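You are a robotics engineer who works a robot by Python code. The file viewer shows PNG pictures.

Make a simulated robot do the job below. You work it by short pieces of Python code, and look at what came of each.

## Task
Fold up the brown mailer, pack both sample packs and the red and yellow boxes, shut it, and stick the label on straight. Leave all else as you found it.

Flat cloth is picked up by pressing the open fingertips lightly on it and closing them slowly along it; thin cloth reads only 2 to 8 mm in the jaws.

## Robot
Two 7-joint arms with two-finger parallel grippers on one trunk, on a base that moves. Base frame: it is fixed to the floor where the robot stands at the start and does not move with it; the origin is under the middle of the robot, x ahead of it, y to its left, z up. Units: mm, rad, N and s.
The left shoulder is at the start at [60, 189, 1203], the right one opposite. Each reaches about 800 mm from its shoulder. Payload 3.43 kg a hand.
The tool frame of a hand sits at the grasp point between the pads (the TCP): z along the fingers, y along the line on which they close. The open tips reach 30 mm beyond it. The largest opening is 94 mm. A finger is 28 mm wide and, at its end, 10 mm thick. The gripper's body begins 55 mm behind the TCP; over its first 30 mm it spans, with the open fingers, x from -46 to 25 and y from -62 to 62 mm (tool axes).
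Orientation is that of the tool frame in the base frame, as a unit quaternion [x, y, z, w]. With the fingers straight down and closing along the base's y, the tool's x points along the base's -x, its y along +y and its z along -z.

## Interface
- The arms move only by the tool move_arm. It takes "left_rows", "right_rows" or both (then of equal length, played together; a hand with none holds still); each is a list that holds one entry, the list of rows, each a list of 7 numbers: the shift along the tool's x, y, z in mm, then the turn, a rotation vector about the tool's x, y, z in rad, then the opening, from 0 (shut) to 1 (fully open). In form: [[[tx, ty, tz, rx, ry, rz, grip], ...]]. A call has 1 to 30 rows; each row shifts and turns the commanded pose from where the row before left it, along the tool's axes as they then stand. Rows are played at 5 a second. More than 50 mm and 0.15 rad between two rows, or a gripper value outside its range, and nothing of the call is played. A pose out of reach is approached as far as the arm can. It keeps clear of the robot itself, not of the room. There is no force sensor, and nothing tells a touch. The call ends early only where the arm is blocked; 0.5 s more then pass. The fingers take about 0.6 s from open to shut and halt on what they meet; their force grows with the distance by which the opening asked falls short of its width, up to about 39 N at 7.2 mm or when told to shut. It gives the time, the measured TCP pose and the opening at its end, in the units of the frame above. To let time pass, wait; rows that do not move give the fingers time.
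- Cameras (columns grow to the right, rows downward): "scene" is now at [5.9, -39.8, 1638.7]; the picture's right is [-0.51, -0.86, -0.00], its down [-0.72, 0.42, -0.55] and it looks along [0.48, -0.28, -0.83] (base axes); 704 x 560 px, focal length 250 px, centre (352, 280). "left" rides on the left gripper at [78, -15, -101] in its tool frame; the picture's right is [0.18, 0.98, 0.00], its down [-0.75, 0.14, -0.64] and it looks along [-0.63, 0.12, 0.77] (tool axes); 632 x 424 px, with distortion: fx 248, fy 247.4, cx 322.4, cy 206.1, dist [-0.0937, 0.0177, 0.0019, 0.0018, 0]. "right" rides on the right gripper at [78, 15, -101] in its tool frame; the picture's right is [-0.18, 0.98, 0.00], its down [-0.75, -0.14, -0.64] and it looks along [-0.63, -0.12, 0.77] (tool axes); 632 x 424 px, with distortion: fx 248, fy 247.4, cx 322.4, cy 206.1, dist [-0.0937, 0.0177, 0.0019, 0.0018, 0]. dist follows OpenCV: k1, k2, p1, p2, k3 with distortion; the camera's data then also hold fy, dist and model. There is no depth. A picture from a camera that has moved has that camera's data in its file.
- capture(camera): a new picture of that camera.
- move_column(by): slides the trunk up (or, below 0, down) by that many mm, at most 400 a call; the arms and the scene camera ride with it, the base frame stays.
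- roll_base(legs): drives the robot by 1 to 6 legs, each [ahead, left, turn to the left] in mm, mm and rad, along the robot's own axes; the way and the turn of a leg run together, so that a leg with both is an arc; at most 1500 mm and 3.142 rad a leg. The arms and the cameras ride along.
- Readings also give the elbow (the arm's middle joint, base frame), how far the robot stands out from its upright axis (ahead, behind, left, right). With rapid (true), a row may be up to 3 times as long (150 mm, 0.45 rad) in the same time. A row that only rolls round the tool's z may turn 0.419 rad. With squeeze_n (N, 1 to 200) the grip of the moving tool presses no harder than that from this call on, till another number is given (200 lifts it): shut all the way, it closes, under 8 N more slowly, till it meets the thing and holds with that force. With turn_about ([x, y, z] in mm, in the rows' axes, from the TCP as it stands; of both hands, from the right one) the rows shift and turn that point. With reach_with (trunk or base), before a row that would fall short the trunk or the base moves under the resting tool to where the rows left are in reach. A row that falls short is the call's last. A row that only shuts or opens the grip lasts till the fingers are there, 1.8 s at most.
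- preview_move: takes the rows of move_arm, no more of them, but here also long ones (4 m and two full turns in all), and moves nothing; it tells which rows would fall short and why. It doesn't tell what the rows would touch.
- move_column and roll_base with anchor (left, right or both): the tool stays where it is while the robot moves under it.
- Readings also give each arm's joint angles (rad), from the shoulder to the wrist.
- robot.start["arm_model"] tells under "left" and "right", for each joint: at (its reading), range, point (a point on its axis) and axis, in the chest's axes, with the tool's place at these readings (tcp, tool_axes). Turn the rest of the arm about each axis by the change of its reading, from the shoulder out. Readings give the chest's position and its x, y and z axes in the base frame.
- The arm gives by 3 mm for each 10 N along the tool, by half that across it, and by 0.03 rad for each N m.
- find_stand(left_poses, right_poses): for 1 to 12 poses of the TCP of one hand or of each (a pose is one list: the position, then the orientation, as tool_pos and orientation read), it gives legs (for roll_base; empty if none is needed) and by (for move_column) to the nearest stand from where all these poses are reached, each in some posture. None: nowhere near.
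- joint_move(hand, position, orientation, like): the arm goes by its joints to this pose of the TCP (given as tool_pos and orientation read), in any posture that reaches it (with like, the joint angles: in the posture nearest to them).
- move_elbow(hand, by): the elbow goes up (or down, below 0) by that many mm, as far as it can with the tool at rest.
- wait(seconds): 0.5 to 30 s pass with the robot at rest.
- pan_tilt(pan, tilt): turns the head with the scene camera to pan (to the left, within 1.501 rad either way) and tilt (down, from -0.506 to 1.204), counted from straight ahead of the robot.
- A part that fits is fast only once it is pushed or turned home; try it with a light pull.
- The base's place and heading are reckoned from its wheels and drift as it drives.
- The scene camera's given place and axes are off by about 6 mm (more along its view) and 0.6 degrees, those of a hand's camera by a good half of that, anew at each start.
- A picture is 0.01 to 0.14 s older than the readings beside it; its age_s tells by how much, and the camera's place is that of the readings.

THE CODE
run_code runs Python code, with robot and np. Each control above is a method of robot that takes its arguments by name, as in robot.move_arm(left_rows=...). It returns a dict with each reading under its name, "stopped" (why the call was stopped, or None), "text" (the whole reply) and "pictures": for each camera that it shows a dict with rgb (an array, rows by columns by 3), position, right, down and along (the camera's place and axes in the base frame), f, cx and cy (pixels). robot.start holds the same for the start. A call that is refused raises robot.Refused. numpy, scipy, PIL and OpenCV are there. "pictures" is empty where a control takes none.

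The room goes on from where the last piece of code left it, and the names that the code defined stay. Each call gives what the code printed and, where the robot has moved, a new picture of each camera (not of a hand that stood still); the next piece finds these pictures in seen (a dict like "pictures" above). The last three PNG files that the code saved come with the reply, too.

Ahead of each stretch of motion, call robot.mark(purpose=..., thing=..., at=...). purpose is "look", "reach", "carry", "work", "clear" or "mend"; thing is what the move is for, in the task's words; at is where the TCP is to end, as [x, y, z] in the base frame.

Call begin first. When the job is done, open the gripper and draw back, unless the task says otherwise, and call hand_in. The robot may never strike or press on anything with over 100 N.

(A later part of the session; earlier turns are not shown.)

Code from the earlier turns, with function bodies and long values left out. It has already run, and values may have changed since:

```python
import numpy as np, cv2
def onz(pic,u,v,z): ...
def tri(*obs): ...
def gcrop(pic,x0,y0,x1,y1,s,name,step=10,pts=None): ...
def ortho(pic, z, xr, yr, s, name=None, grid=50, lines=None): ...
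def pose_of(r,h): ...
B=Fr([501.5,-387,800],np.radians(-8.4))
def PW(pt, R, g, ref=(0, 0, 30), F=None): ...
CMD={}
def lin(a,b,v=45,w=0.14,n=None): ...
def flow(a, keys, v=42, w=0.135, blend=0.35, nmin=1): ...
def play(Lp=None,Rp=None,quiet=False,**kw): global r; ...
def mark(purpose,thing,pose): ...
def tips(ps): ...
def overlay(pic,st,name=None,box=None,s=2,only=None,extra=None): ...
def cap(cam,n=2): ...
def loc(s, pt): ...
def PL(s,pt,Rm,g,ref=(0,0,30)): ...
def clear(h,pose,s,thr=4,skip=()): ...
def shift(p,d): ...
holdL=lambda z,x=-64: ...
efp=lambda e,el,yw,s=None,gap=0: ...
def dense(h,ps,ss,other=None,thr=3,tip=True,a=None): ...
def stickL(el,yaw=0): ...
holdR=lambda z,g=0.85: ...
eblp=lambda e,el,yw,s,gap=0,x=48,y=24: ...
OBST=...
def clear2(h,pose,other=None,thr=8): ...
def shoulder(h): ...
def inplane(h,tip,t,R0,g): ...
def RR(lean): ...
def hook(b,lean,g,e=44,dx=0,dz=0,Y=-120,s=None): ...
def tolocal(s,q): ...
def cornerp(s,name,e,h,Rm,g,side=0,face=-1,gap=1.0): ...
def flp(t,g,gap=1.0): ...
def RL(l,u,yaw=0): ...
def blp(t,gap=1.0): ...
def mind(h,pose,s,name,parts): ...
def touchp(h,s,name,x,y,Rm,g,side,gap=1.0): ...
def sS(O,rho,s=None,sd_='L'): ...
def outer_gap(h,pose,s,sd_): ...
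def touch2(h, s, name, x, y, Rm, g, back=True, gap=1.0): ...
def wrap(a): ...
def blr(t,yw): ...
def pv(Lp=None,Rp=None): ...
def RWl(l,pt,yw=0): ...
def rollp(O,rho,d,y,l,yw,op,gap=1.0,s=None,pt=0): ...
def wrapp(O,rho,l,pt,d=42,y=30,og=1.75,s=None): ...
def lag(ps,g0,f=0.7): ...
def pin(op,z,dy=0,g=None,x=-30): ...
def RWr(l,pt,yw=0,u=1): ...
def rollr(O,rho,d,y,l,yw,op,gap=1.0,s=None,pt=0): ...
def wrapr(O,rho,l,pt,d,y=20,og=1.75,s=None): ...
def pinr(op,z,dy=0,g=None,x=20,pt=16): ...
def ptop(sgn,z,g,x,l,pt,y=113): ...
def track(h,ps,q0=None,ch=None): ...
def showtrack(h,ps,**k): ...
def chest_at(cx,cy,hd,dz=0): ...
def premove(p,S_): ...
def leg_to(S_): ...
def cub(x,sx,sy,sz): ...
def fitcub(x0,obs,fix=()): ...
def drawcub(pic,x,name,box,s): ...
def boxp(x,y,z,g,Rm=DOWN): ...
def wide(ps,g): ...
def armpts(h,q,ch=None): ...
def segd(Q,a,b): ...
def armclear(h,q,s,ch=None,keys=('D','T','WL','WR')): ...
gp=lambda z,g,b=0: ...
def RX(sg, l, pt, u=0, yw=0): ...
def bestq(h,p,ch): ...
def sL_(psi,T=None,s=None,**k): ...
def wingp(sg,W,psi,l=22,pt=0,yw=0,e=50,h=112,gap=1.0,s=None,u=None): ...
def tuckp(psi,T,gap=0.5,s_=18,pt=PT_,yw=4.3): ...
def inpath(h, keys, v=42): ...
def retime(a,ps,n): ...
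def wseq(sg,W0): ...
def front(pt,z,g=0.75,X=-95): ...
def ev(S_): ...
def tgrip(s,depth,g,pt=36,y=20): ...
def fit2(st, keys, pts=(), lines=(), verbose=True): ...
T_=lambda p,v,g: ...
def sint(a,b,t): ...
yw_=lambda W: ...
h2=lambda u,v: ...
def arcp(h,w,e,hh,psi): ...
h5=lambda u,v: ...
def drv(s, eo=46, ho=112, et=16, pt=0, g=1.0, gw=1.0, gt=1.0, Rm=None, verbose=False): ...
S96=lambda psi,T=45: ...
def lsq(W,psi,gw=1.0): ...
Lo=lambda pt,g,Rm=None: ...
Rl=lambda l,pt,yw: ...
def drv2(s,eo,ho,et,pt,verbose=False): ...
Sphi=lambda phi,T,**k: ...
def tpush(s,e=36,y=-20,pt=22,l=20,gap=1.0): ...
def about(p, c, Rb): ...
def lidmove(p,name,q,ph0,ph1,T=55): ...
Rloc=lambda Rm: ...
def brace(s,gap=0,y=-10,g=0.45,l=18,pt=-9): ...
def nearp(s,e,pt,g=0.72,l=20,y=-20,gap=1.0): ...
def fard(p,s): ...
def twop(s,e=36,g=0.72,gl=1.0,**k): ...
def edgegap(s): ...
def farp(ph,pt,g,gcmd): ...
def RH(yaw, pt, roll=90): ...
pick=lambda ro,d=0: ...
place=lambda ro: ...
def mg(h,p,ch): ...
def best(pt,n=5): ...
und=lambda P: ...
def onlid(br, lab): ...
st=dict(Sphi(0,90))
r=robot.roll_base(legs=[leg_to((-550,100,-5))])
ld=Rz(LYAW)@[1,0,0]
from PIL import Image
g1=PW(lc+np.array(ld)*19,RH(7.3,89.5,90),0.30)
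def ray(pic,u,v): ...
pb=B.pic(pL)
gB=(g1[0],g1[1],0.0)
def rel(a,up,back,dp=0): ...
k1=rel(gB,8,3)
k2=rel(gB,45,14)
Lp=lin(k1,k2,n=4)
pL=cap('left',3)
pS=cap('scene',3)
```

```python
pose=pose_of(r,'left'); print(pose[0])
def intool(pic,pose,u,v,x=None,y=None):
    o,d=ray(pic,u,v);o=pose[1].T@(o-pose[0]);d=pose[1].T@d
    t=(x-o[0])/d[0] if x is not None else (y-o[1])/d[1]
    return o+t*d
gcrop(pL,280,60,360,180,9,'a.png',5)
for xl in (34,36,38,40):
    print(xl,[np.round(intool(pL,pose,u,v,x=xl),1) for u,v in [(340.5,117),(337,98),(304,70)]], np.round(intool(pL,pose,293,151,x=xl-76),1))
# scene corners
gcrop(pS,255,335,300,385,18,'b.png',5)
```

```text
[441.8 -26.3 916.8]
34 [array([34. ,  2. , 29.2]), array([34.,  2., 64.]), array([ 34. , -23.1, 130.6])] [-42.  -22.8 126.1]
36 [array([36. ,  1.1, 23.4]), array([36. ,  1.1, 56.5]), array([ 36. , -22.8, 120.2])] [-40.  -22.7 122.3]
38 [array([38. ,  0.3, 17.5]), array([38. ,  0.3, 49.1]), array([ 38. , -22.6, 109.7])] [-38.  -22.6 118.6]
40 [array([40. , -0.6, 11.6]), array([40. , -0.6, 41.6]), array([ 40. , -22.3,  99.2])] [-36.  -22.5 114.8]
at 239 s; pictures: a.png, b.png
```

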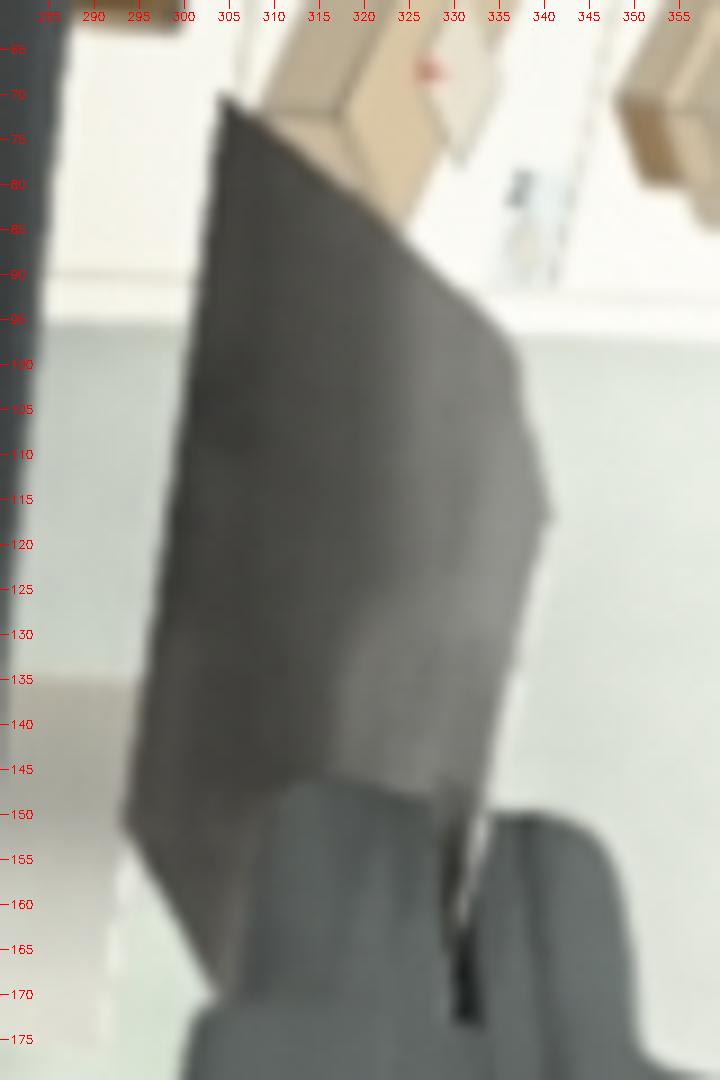

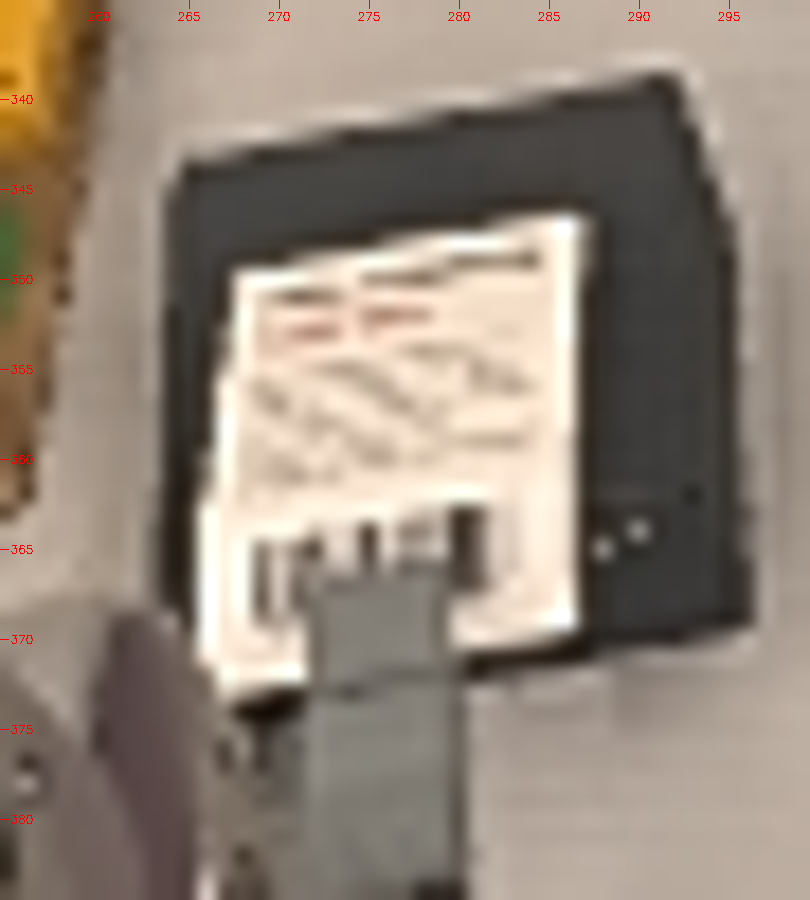

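```python
OBST_keys=list(OBST.keys()) if isinstance(OBST,dict) else OBST
print(OBST_keys)
hov=PL(st,(-26,-23.5,136),RH(0,75,90),0.)
via=PW((-66,215,150),RH(4,82,90),0.)
via2=PL(st,(-30,10,148),RH(0,76,90),0.)
Lp=flow(CMD['left'],[via,via2,hov],v=40,w=0.1)
print(len(Lp),tips(Lp)); print(pv(Lp))
dense('left',Lp,st,CMD['right'],thr=12)
fin=PL(st,(-38.5,-23.5,88.5),RH(0,75,90),0.)
out=PL(st,(-110,-23.5,110),RH(0,75,90),0.3)
print(pv(Lp+lin(hov,fin,n=3)+lin(fin,out,n=3)))
print(clear('left',fin,st,8))
```

```text
['disp', 'label', 'mug', 'board', 'boardfoot', 'knobs', 'wall']
10 [[-77.8 316.8 127. ]
 [-73.7 281.5 135. ]
 [-69.6 246.1 143. ]
 [-65.8 210.4 148.8]
 [-62.6 174.  149.6]
 [-59.6 137.4 149.2]
 [-56.6 100.9 148.8]
 [-53.6  64.3 148.4]
 [-50.5  28.2 145.8]
 [-47.   -6.4 136. ]]
every row is in reach
left hand would fall short: row 12, 13, 14, 15, 16 (row 12: the arm would meet the robot's body; short by 8.0 mm and 0.0 rad; the last pose is in reach with the trunk moved by -100.0 mm; with reach_with the robot looks for a place from which the rows are in reach)
['D/tip- 4', 'D/fin- 8']
at 239 s; pictures: scene
```

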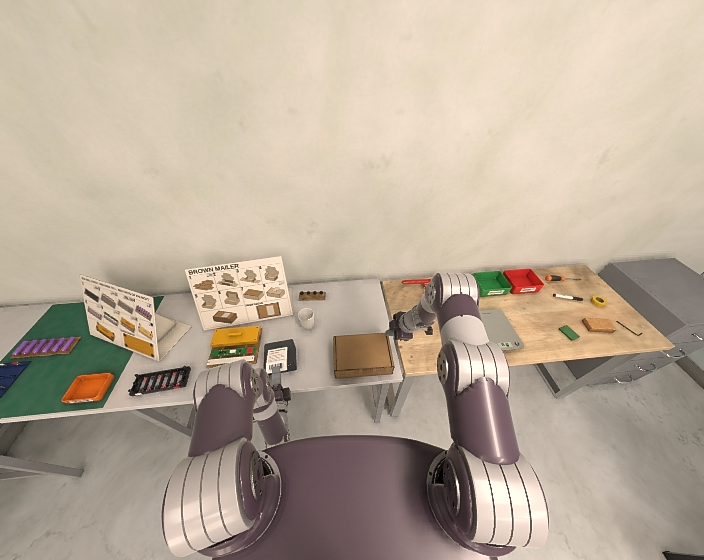

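```python
print(r['text'])
for pt in (75,70,65,60,55):
    hov=PL(st,(-26,-23.5,145),RH(0,pt,90),0.)
    via=PW((-66,215,155),RH(4,(pt+89)/2,90),0.)
    via2=PL(st,(-30,10,155),RH(0,pt,90),0.)
    Lp=flow(CMD['left'],[via,via2,hov],v=40,w=0.1)
    fin=PL(st,(-38.5,-23.5,88.5),RH(0,pt,90),0.)
    o1=T_(fin,(0,0,-30),0.15); o2=shift(o1,(-10,40,50))
    print(pt,len(Lp),pv(Lp+lin(hov,fin,n=4)+lin(fin,o1,n=3)+lin(o1,o2,n=2)))
```

```text
time: 238.6
left_tool_pos: [441.8, -26.3, 916.8]
left_orientation: [0.507, 0.499, 0.494, 0.5]
left_width: 0.0
left_joint angles: [0.318, 1.772, 0.784, 0.908, -0.099, -1.88, -1.604]
left_elbow: [289.2, -20.7, 1188.8]
right_tool_pos: [474.8, -482.5, 986.4]
right_orientation: [-0.617, 0.753, -0.003, 0.228]
right_width: 0.2
right_joint angles: [0.077, 1.328, -0.007, 1.489, -1.723, -0.384, 0.101]
right_elbow: [286.5, -501.7, 1418.6]
left joints allow a turn about the tool's z of: [1.396, -4.538]
trunk travel left (down, up): [-944.0, 46.0]
robot x, y, heading: [-29.0, -201.5, -0.235]
stands out: [588.0, 265.0, 362.0, 287.0]
chest position: [-27.0, -205.4, 1372.4]
chest axes: [[0.9721, -0.2346, -0.002], [0.2346, 0.9721, -0.0002], [0.002, -0.0003, 1.0]]
head pan, tilt: [-0.002, 0.799]
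75 10 left hand would fall short: row 13, 14, 15, 16, 17 (row 13: the arm would meet the robot's body; short by 10.0 mm and 0.0 rad; the last pose is in reach with the trunk moved by -50.0 mm; with reach_with the robot looks for a place from which the rows are in reach)
70 10 left hand would fall short: row 14, 17 (row 14: the arm would meet the robot's body; short by 4.0 mm and 0.0 rad; another posture of the arm reaches the last pose; with reach_with the robot looks for a place from which the rows are in reach)
65 10 every row is in reach
60 10 every row is in reach
55 10 every row is in reach
at 239 s; pictures: scene
```

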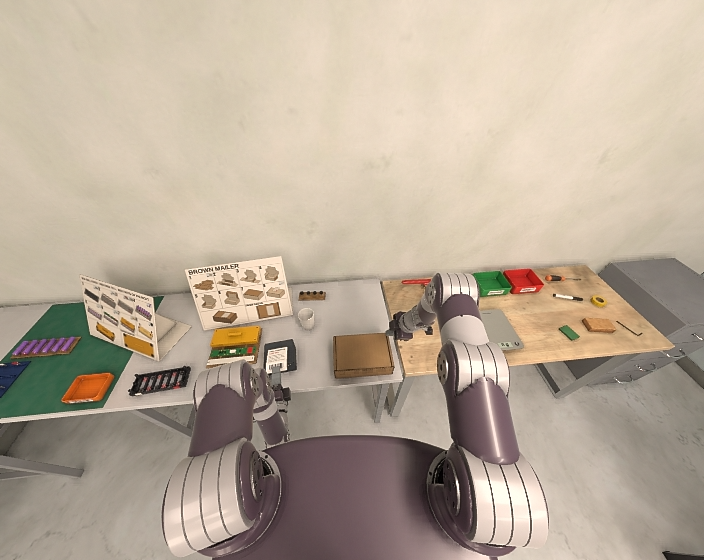

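```python
def farrel(pt):
    a=np.radians(90-pt);return 90*np.cos(a)-22.5*np.sin(a), 90*np.sin(a)+22.5*np.cos(a)
for p0 in (80,76,72,68):
  for p1 in (65,62):
    dx,dz=farrel(p0)
    hov=PL(st,(55.5-dx,-23.5,76+9+dz),RH(0,p0,90),0.)
    via=PW((-66,215,150),RH(4,(p0+89)/2,90),0.)
    via2=PL(st,(55.5-dx-4,15,76+22+dz),RH(0,p0,90),0.)
    Lp=flow(CMD['left'],[via,via2,hov],v=40,w=0.1)
    fin=PL(st,(-38.5-6,-23.5-6,87.5-4),RH(0,p1,90),0.)
    o1=shift(fin,(-34,0,10)); o2=shift(o1,(-10,40,50))
    print(p0,p1,len(Lp),pv(Lp+lin(hov,fin,n=5)+lin(fin,o1,n=3)+lin(o1,o2,n=2)))
```

```text
80 65 10 left hand would fall short: row 10 (row 10: the arm would meet the robot's body; short by 13.0 mm and 0.0 rad; another posture of the arm reaches the last pose; with reach_with the robot looks for a place from which the rows are in reach)
80 62 10 left hand would fall short: row 10 (row 10: the arm would meet the robot's body; short by 13.0 mm and 0.0 rad; another posture of the arm reaches the last pose; with reach_with the robot looks for a place from which the rows are in reach)
76 65 10 every row is in reach
76 62 10 every row is in reach
72 65 10 every row is in reach
72 62 10 every row is in reach
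68 65 10 every row is in reach
68 62 10 every row is in reach
at 239 s; pictures: scene
```

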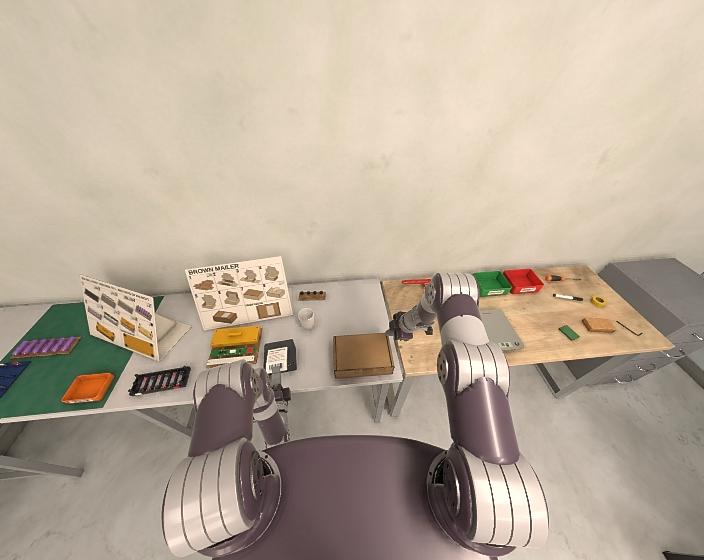

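```python
p0=73
dx,dz=farrel(p0)
hov=PL(st,(55.5-dx,-23.5,76+11+dz),RH(0,p0,90),0.)
via=PW((-66,215,152),RH(4,(p0+89)/2,90),0.)
via2=PL(st,(55.5-dx-4,20,76+24+dz),RH(0,p0,90),0.)
Lp=flow(CMD['left'],[via,via2,hov],v=33,w=0.1)
print(tips(Lp)); print(pv(Lp)); dense('left',Lp,st,CMD['right'],thr=12)
mark('carry','label',hov)
play(Lp)
pL=cap('left',3); pS=cap('scene',4); pR=cap('right',3)
Image.fromarray(pL['rgb']).resize((1264,848),Image.LANCZOS).save('L.png')
Image.fromarray(pR['rgb']).resize((1264,848),Image.LANCZOS).save('R.png')
gcrop(pS,320,315,420,400,10,'b.png',5)
```

```text
[[-78.5 322.8 126.1]
 [-75.1 293.4 133.1]
 [-71.6 264.  140.2]
 [-68.3 234.7 147.2]
 [-65.  204.8 151.2]
 [-61.9 174.3 151. ]
 [-58.9 143.6 150.3]
 [-55.8 113.  149.6]
 [-52.8  82.4 148.9]
 [-49.9  51.8 147.9]
 [-47.3  22.2 143.2]
 [-45.   -6.5 134.8]]
every row is in reach
left tip [-44.2  -7.1 132.7] err [ 0.8 -0.8 -2.1] rot [0.3 0.1 0.1] w 0.0 q [-0.86, 1.559, 0.522, 0.918, 0.981, -1.196, -1.696]
right tip [ -2.4 -89.8 159.5] err [ 2.8 -1.8 -0.4] rot [-0.1  0.3  0.3] w 0.2 q [0.075, 1.328, -0.007, 1.489, -1.721, -0.384, 0.101]
t 242.2 chest z 1370.9 stopped None
at 242 s; pictures: scene, left, L.png, R.png, b.png
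```

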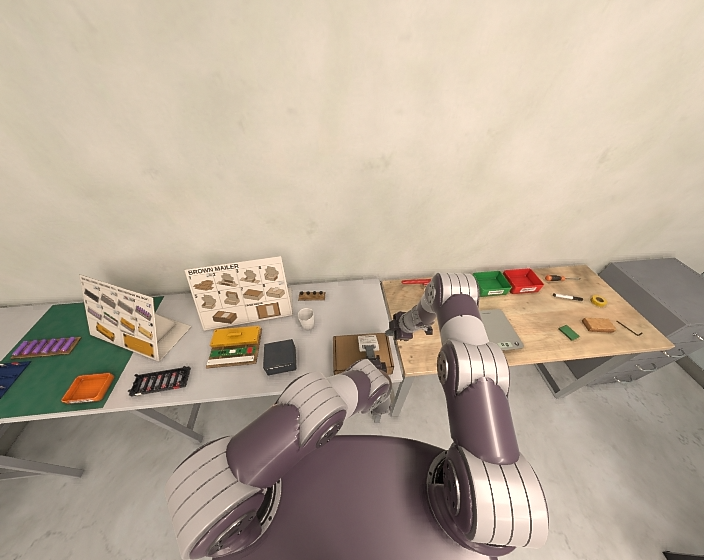

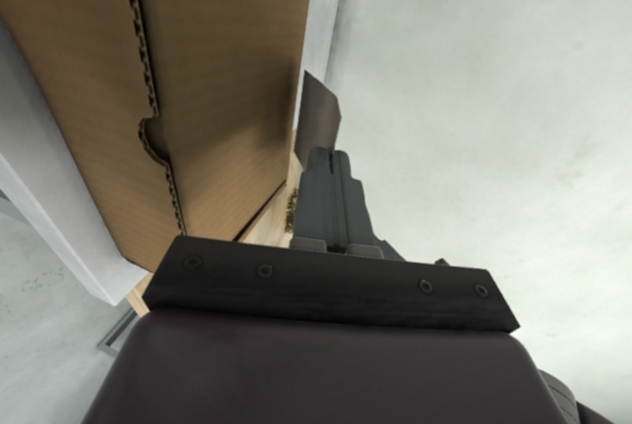

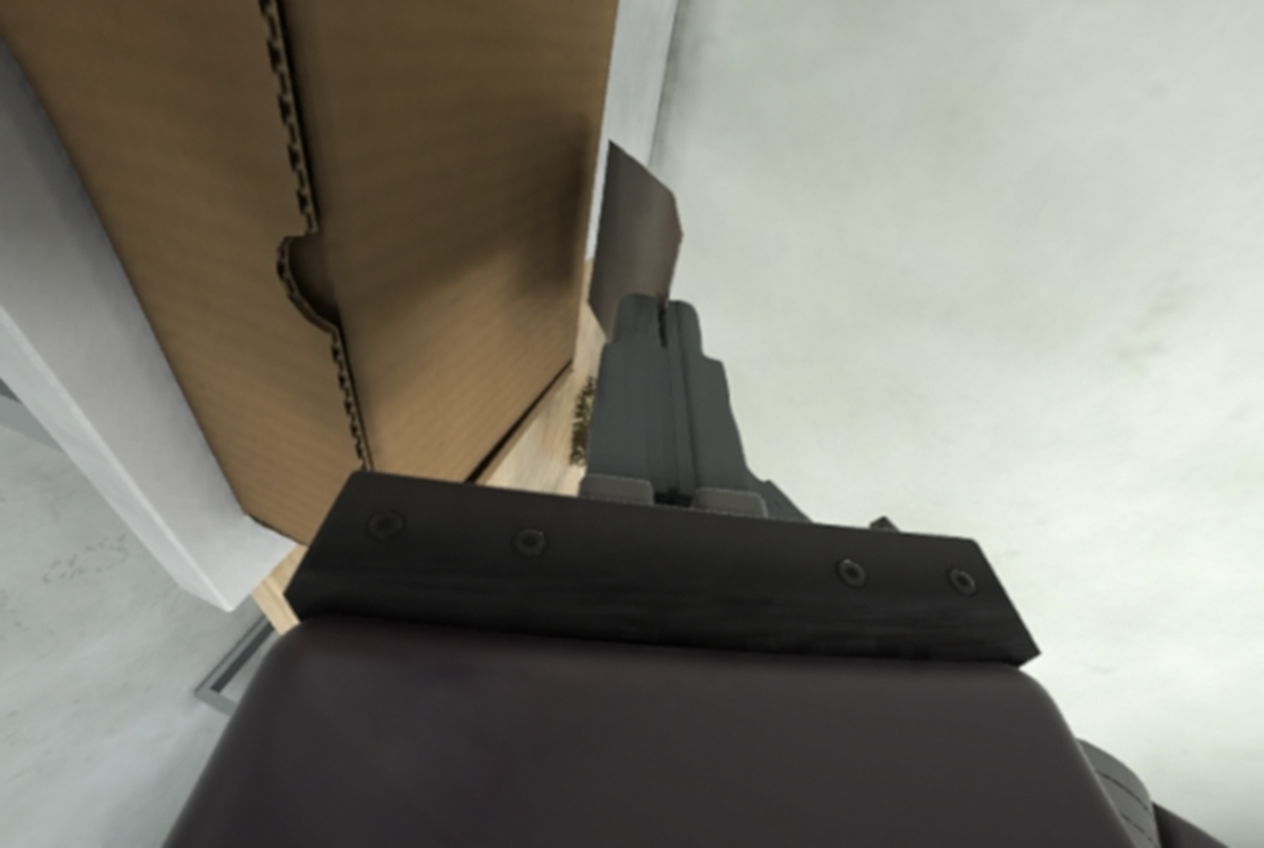

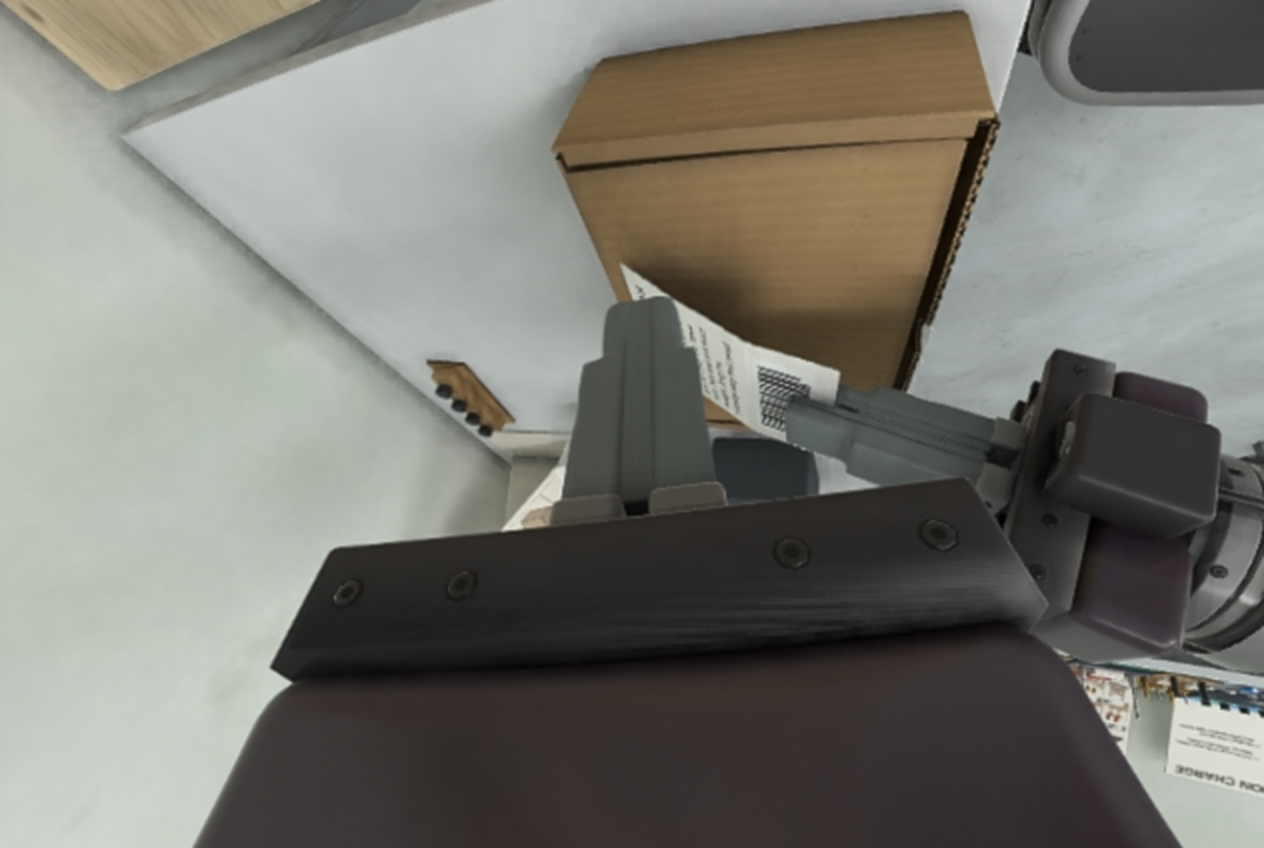

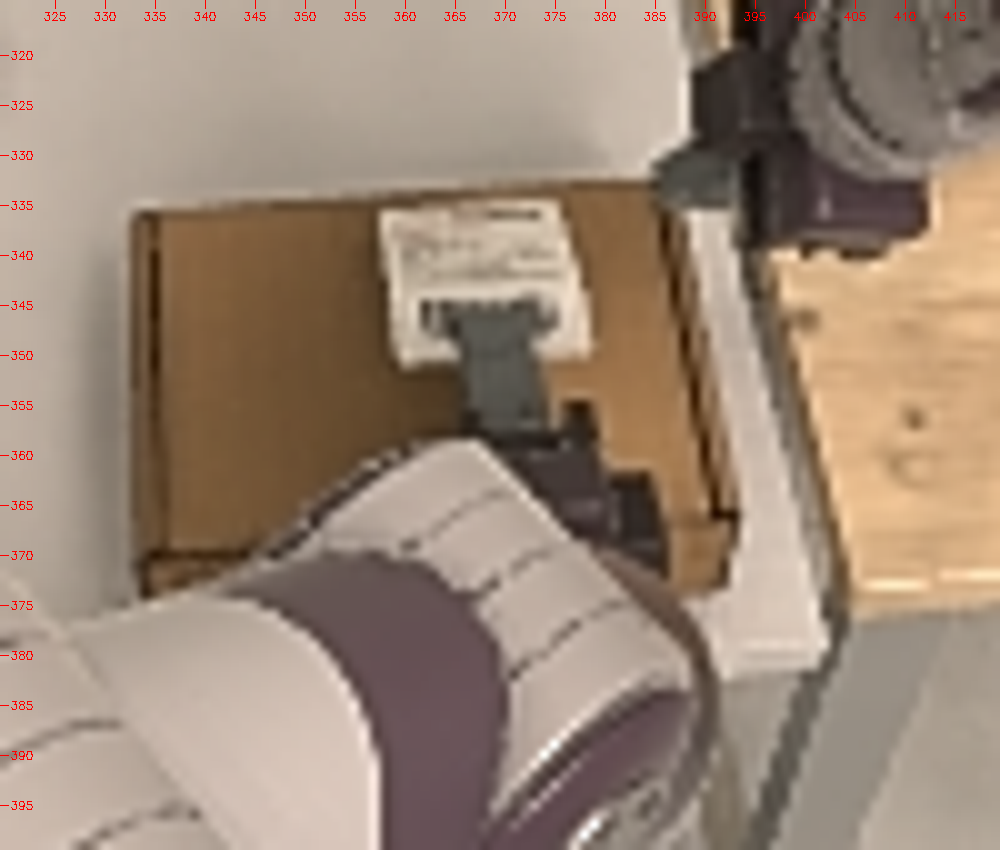

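```python
gcrop(pR,295,120,435,230,8,'a.png',5)
bR,bL,bS=B.pic(pR),B.pic(pL),B.pic(pS)
C={'FR':[(bR,310.3,130.8),(bL,294,151),(bS,375.3,334.5)],'NR':[(bR,419.8,185.3),(bS,378.8,349.7)],'FL':[(bL,304.8,69.8),(bS,357.4,335.5)],'NL':[(bL,340.7,117),(bS,359.4,351)]}
for k_,o_ in C.items():
    q_,res=tri(*o_);print(k_,np.round(tolocal(st,q_),1),res)
q_,res=tri(*C['FR'][:2]);print('FR hands',np.round(tolocal(st,q_),1),res)
overlay(pR,st,'b.png',(250,0,520,240),4,only=None)
overlay(pL,st,'c.png',(0,0,400,300),3,only=None)
```

```text
FR [ 61.4 -63.2  84.1] [1.8, 1.1, 1.2]
NR [-38.4 -60.6 137.9] [0.8, 0.8]
FL [63.9 13.1 83.7] [0.1, 0.1]
NL [-36.7  15.6 137.4] [1.0, 1.0]
FR hands [ 60.7 -62.6  83.8] [1.3, 1.3]
at 242 s; pictures: a.png, b.png, c.png
```

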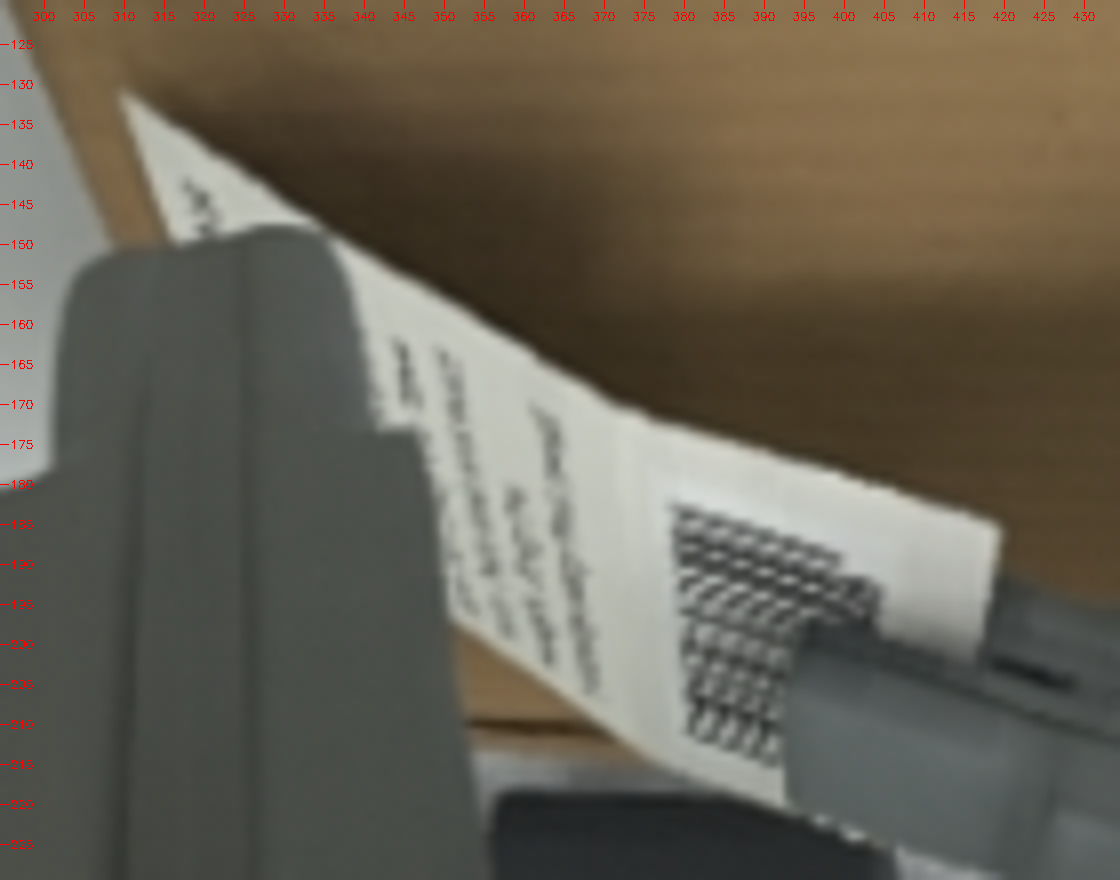

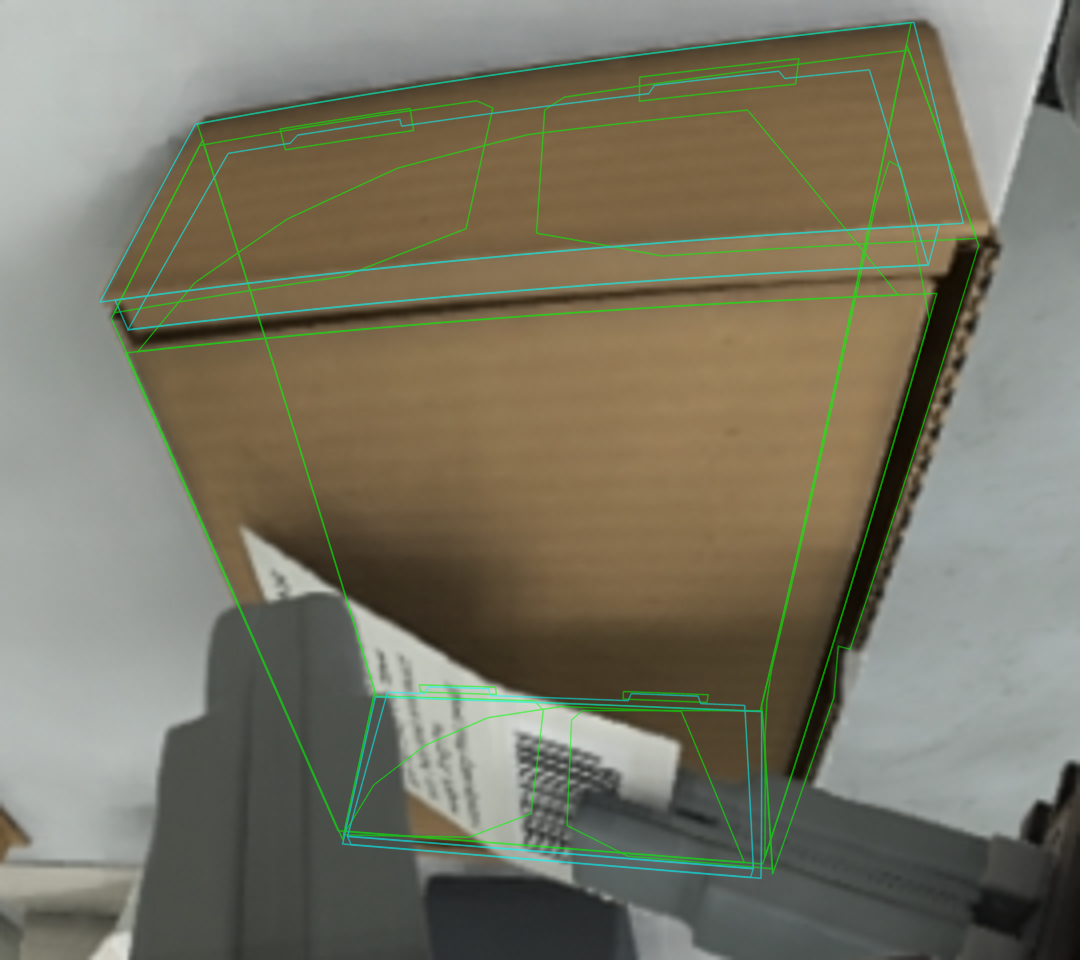

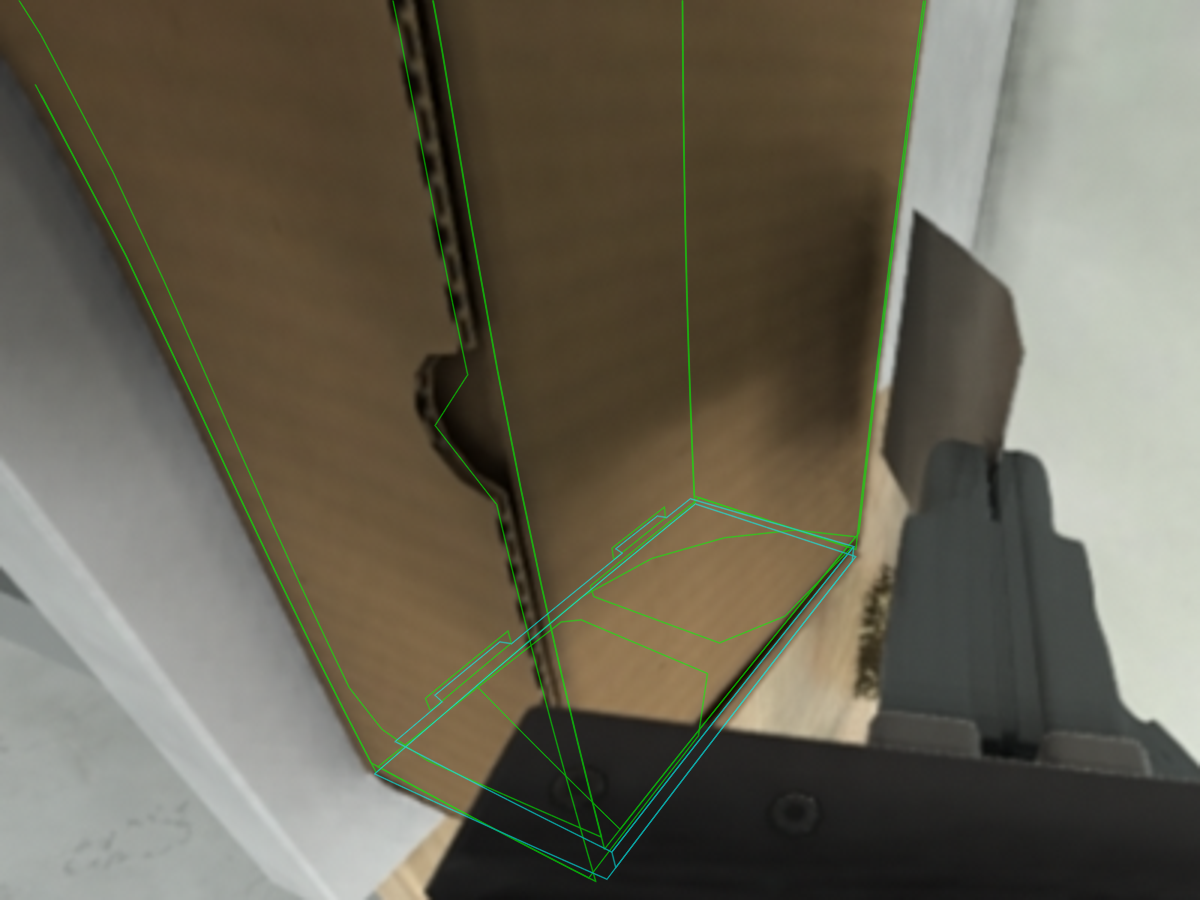

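```python
from scipy import ndimage as ndi
def edgefit(pic,a,b,half=2.5,n=25,ch=None,sign=0):
    im=pic['rgb'].astype(float); im=im.mean(2) if ch is None else im@np.array(ch,float)
    a=np.array(a,float);b=np.array(b,float);t=(b-a)/np.linalg.norm(b-a);nn=np.array([-t[1],t[0]]);P_=[]
    s=np.arange(-half,half+.01,0.1)
    for f in np.linspace(0,1,n):
        c=a+(b-a)*f;Q=c+s[:,None]*nn
        v=ndi.map_coordinates(im,[Q[:,1],Q[:,0]],order=3);g=np.gradient(v)
        g=np.abs(g) if sign==0 else np.maximum(g*sign,0)
        i=g.argmax();m=(g>0.5*g[i])&(np.abs(s-s[i])<1.3);P_.append(c+nn*(s[m]*g[m]).sum()/g[m].sum())
    return np.array(P_)
def dirz(pic,P_,z):
    pb=B.pic(pic);Q=np.array([tolocal(st,onz(pb,u,v,z)) for u,v in P_])[:,:2];c=Q.mean(0);w=np.linalg.svd(Q-c)[2]
    ang=np.degrees(np.arctan2(w[0][1],w[0][0]));return np.round(c,1),round((ang+45)%90-45,2),round(((Q-c)@w[1]).std(),2)
pS=cap('scene',8);pR=cap('right',6)
print('scene lid back L',dirz(pS,edgefit(pS,(337,335.4),(356,334.2),1.6),75.5))
print('scene lid back all',dirz(pS,edgefit(pS,(337,335.4),(383,332.6),1.2,50,ch=(1,0,-1)),75.5))
print('scene lab far',dirz(pS,edgefit(pS,(359,335.4),(374,334.6),1.2,ch=(0,0,1)),84))
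print('scene lab near',dirz(pS,np.vstack([edgefit(pS,(360.5,351),(364,350.7),1.5,6,ch=(0,0,1)),edgefit(pS,(375.5,350),(377.5,349.8),1.5,4,ch=(0,0,1))]),137.6))
print('R lid back',dirz(pR,edgefit(pR,(284,90),(307,146),2.5,ch=(0,0,1)),75.5))
print('R wall top edge',dirz(pR,edgefit(pR,(290,81.5),(478,68.5),3.5,50,sign=-1),75.5))
print('R lid right edge',dirz(pR,edgefit(pR,(290,84),(440,72),2.5,50,sign=1),75.5))
print('R lid front',dirz(pR,edgefit(pR,(481,77),(450,185),3.5,50,sign=1),75.5))
print('R lab near',dirz(pR,edgefit(pR,(419.4,187),(416.8,201),2.),137.6))
print('R lab far',dirz(pR,edgefit(pR,(311,134),(316,148),2.),84))
```

```text
scene lid back L (array([76.2, 59.1]), np.float64(-0.24), np.float64(0.85))
scene lid back all (array([76. ,  0.4]), np.float64(0.37), np.float64(1.21))
scene lab far (array([ 63.5, -26.1]), np.float64(-0.26), np.float64(0.98))
scene lab near (array([-37.5, -18.4]), np.float64(-1.88), np.float64(0.74))
R lid back (array([ 75.1, -71.5]), np.float64(-0.42), np.float64(0.06))
R wall top edge (array([  -7.6, -111. ]), np.float64(-0.25), np.float64(0.11))
R lid right edge (array([   5.8, -109. ]), np.float64(0.6), np.float64(0.11))
R lid front (array([-74.3, -48.2]), np.float64(-0.46), np.float64(0.08))
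R lab near (array([-38.7, -48.6]), np.float64(-1.58), np.float64(0.09))
R lab far (array([ 61. , -50.2]), np.float64(-1.86), np.float64(0.08))
at 242 s; pictures: none, as the robot has not moved
```

```python
def laypose(h,pt,g=0.,Y=-25.5,yaw=1.3,far=56.):
    a=np.radians(90-pt);hx=far-np.sqrt(76.5**2-min(h,42)**2)
    return PL(st,(hx-23*np.cos(a)-0.8,Y,76+h+23*np.sin(a)+2),RH(yaw,pt,90),g)
Lp=[laypose(47,73),laypose(42,72.5),laypose(35,71),laypose(27,69),laypose(18,67),laypose(9,65.3),laypose(3.5,64.3),laypose(1.5,64)]
print(np.array([tolocal(st,t_) for t_ in tips(Lp)])); print(pv(Lp)); dense('left',Lp,st,CMD['right'],thr=3)
mark('carry','label',Lp[-1])
play(Lp)
pL=cap('left',3); pS=cap('scene',4); pR=cap('right',3)
gcrop(pL,150,0,420,300,4,'a.png',10)
TG=[loc(st,(x_,y_,76)) for x_,y_ in [(56,13),(56,-63),(-59,-63),(-59,13)]]
overlay(pR,None,'b.png',(260,50,520,240),5,extra=[TG])
gcrop(pS,320,315,420,400,10,'c.png',5)
```

```text
[[-30.7 -25.5 131.7]
 [-30.7 -25.5 126.9]
 [-34.6 -25.5 120.5]
 [-37.8 -25.5 113.2]
 [-40.3 -25.5 105. ]
 [-41.7 -25.5  96.6]
 [-41.9 -25.5  91.5]
 [-42.  -25.5  89.6]]
every row is in reach
left tip [-62.1  -8.1  88.3] err [ 1.  -0.  -1.2] rot [0.3 0.1 0.2] w 0.0 q [-0.883, 1.618, 0.476, 0.888, 1.059, -1.035, -1.731]
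right tip [ -2.5 -89.9 159.5] err [ 2.7 -1.9 -0.4] rot [-0.1  0.3  0.3] w 0.2 q [0.075, 1.328, -0.007, 1.489, -1.721, -0.384, 0.101]
t 244.1 chest z 1370.9 stopped None
at 244 s; pictures: scene, left, a.png, b.png, c.png
```

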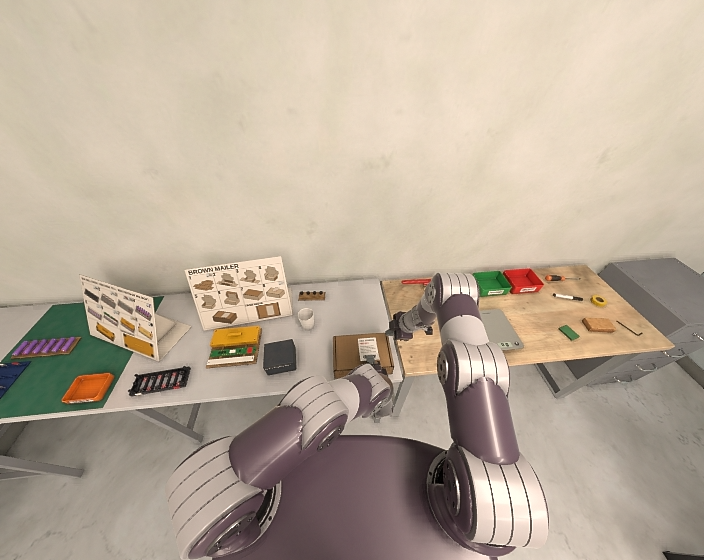

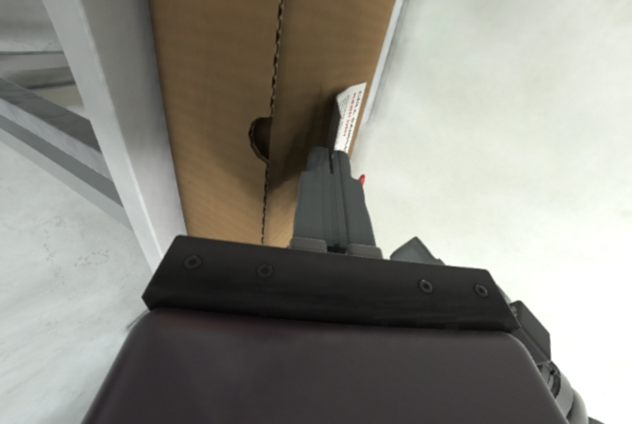

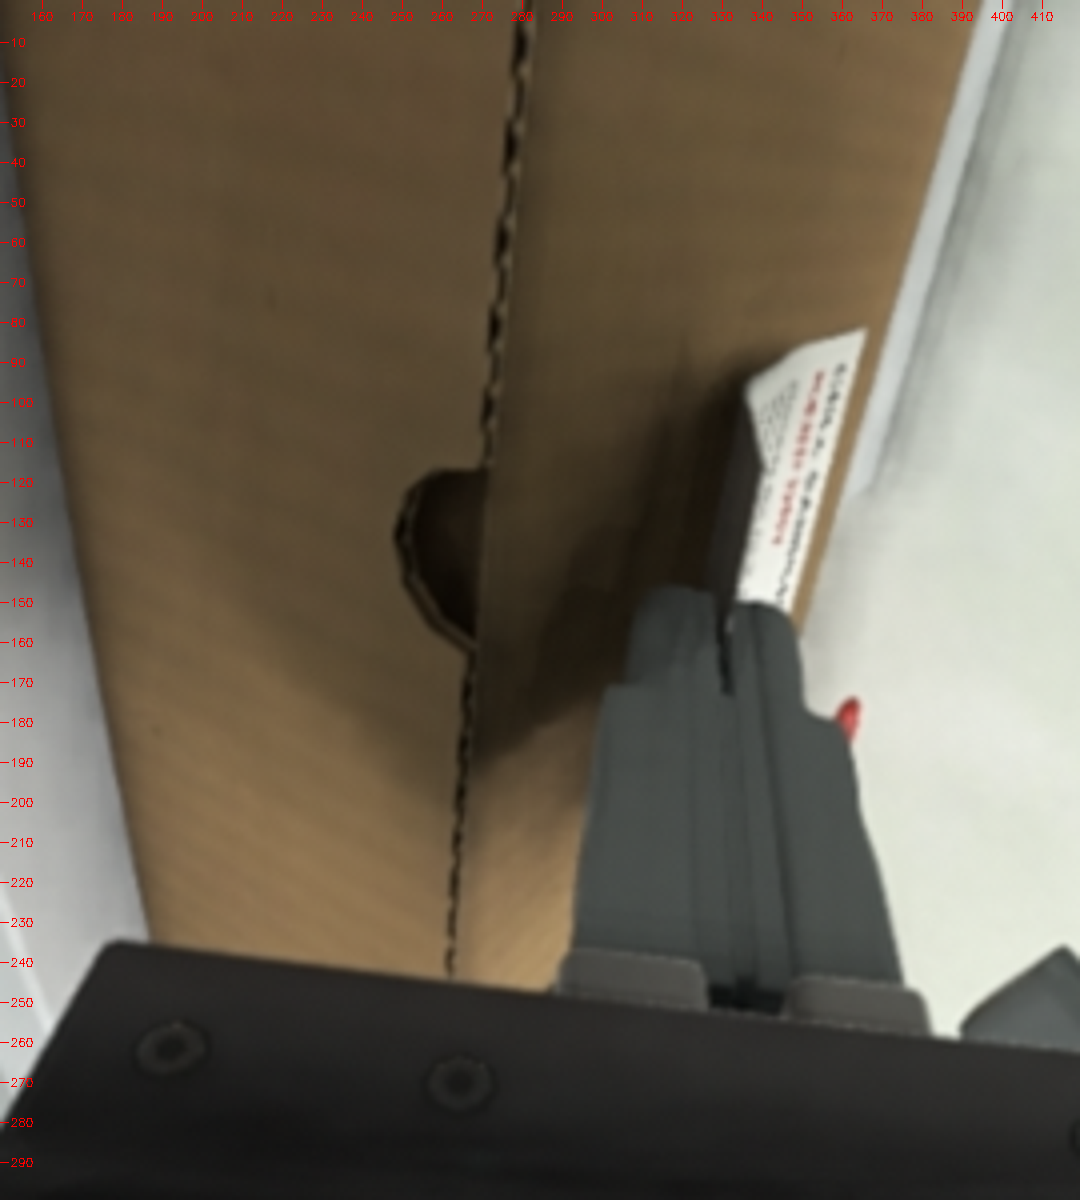

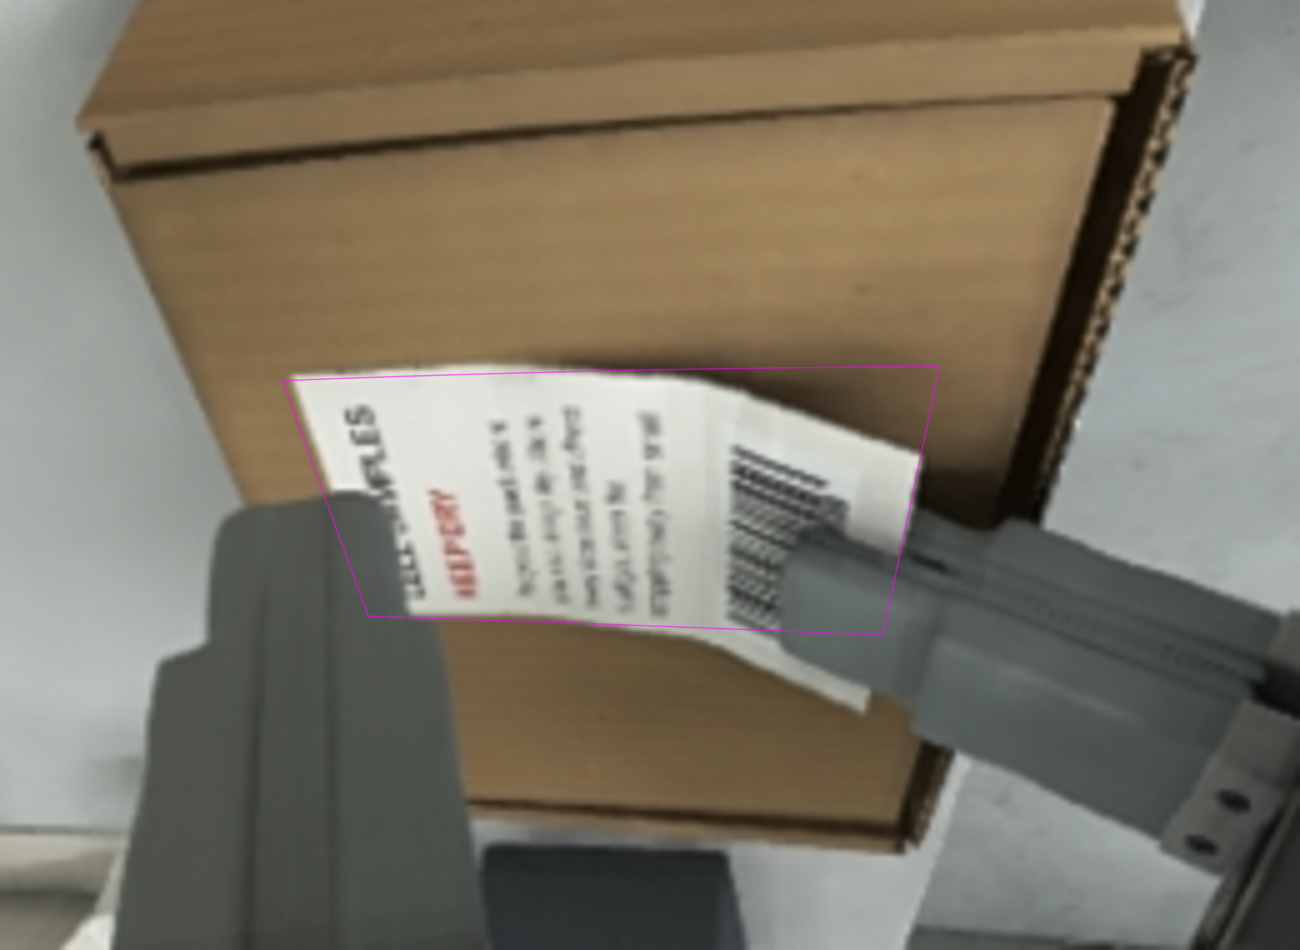

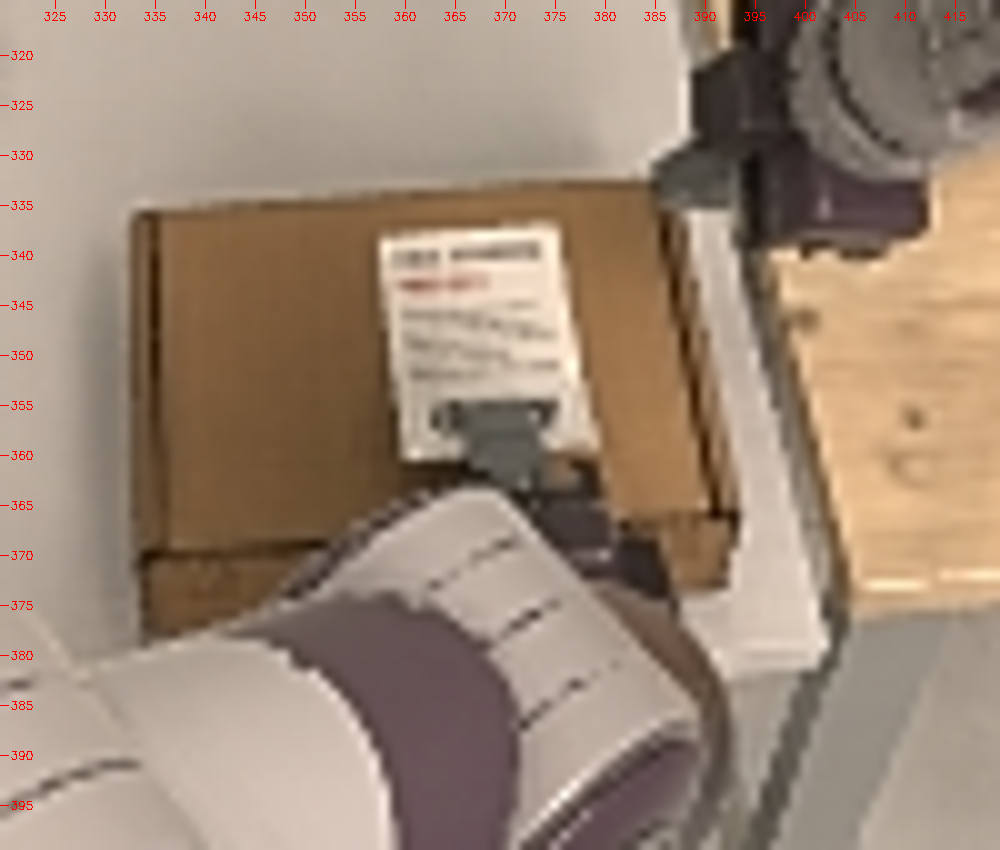

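```python
pR=cap('right',6)
print('lab right',dirz(pR,edgefit(pR,(322,125.2),(354,123),2.),76))
print('lab left',dirz(pR,edgefit(pR,(349,173),(361,173),2.),76))
print('lab far',dirz(pR,edgefit(pR,(319.5,128),(325.7,146),2.),76))
print('lid back',dirz(pR,edgefit(pR,(284,90),(307,146),2.5,ch=(0,0,1)),75.5))
bR=B.pic(pR)
print([np.round(tolocal(st,onz(bR,u_,v_,76)),1) for u_,v_ in [(318,125),(358,122.6),(362,173)]])
RP=RX(-1,6,4)
def rp(x,y,z,g=0.,R_=None): return PL(st,(x,y,z),RP if R_ is None else R_,g)
Rp=flow(CMD['right'],[rp(36,-35,100),rp(37,-25,83)],v=30,w=0.1)+[rp(37,-25,77),rp(37,-25,72.5)]
print(np.array([tolocal(st,t_) for t_ in tips(Rp)])); print(pv(None,Rp)); dense('right',Rp,st,CMD['left'],thr=8,tip=False)
nxt=[rp(37,-25,82),rp(2,-25,82),rp(2,-25,72.5)]
print(pv(None,Rp+nxt)); dense('right',nxt,st,CMD['left'],thr=8,tip=False,a=Rp[-1])
```

```text
lab right (array([ 34. , -64.5]), np.float64(2.32), np.float64(0.19))
lab left (array([29.1, 11. ]), np.float64(3.6), np.float64(0.1))
lab far (array([ 54. , -47.1]), np.float64(-0.31), np.float64(0.06))
lid back (array([ 75.3, -71.3]), np.float64(-0.49), np.float64(0.06))
[array([ 53.7, -63.7,  76. ]), array([ 15.2, -65. ,  76. ]), array([20.9, 11.6, 76. ])]
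[[ 21.7 -87.7 145.3]
 [ 26.3 -70.9 130.7]
 [ 30.8 -54.2 116.4]
 [ 34.8 -38.3 101.3]
 [ 37.  -25.   83. ]
 [ 37.  -25.   77. ]
 [ 37.  -25.   72.5]]
right hand would fall short: row 4, 5 (row 4: joint 5 at its end (1 is at the shoulder); short by 8.0 mm and 0.017 rad; another posture of the arm reaches the last pose; with reach_with the robot looks for a place from which the rows are in reach)
right hand would fall short: row 4, 5 (row 4: joint 5 at its end (1 is at the shoulder); short by 8.0 mm and 0.017 rad; another posture of the arm reaches the last pose; with reach_with the robot looks for a place from which the rows are in reach)
at 244 s; pictures: scene
```

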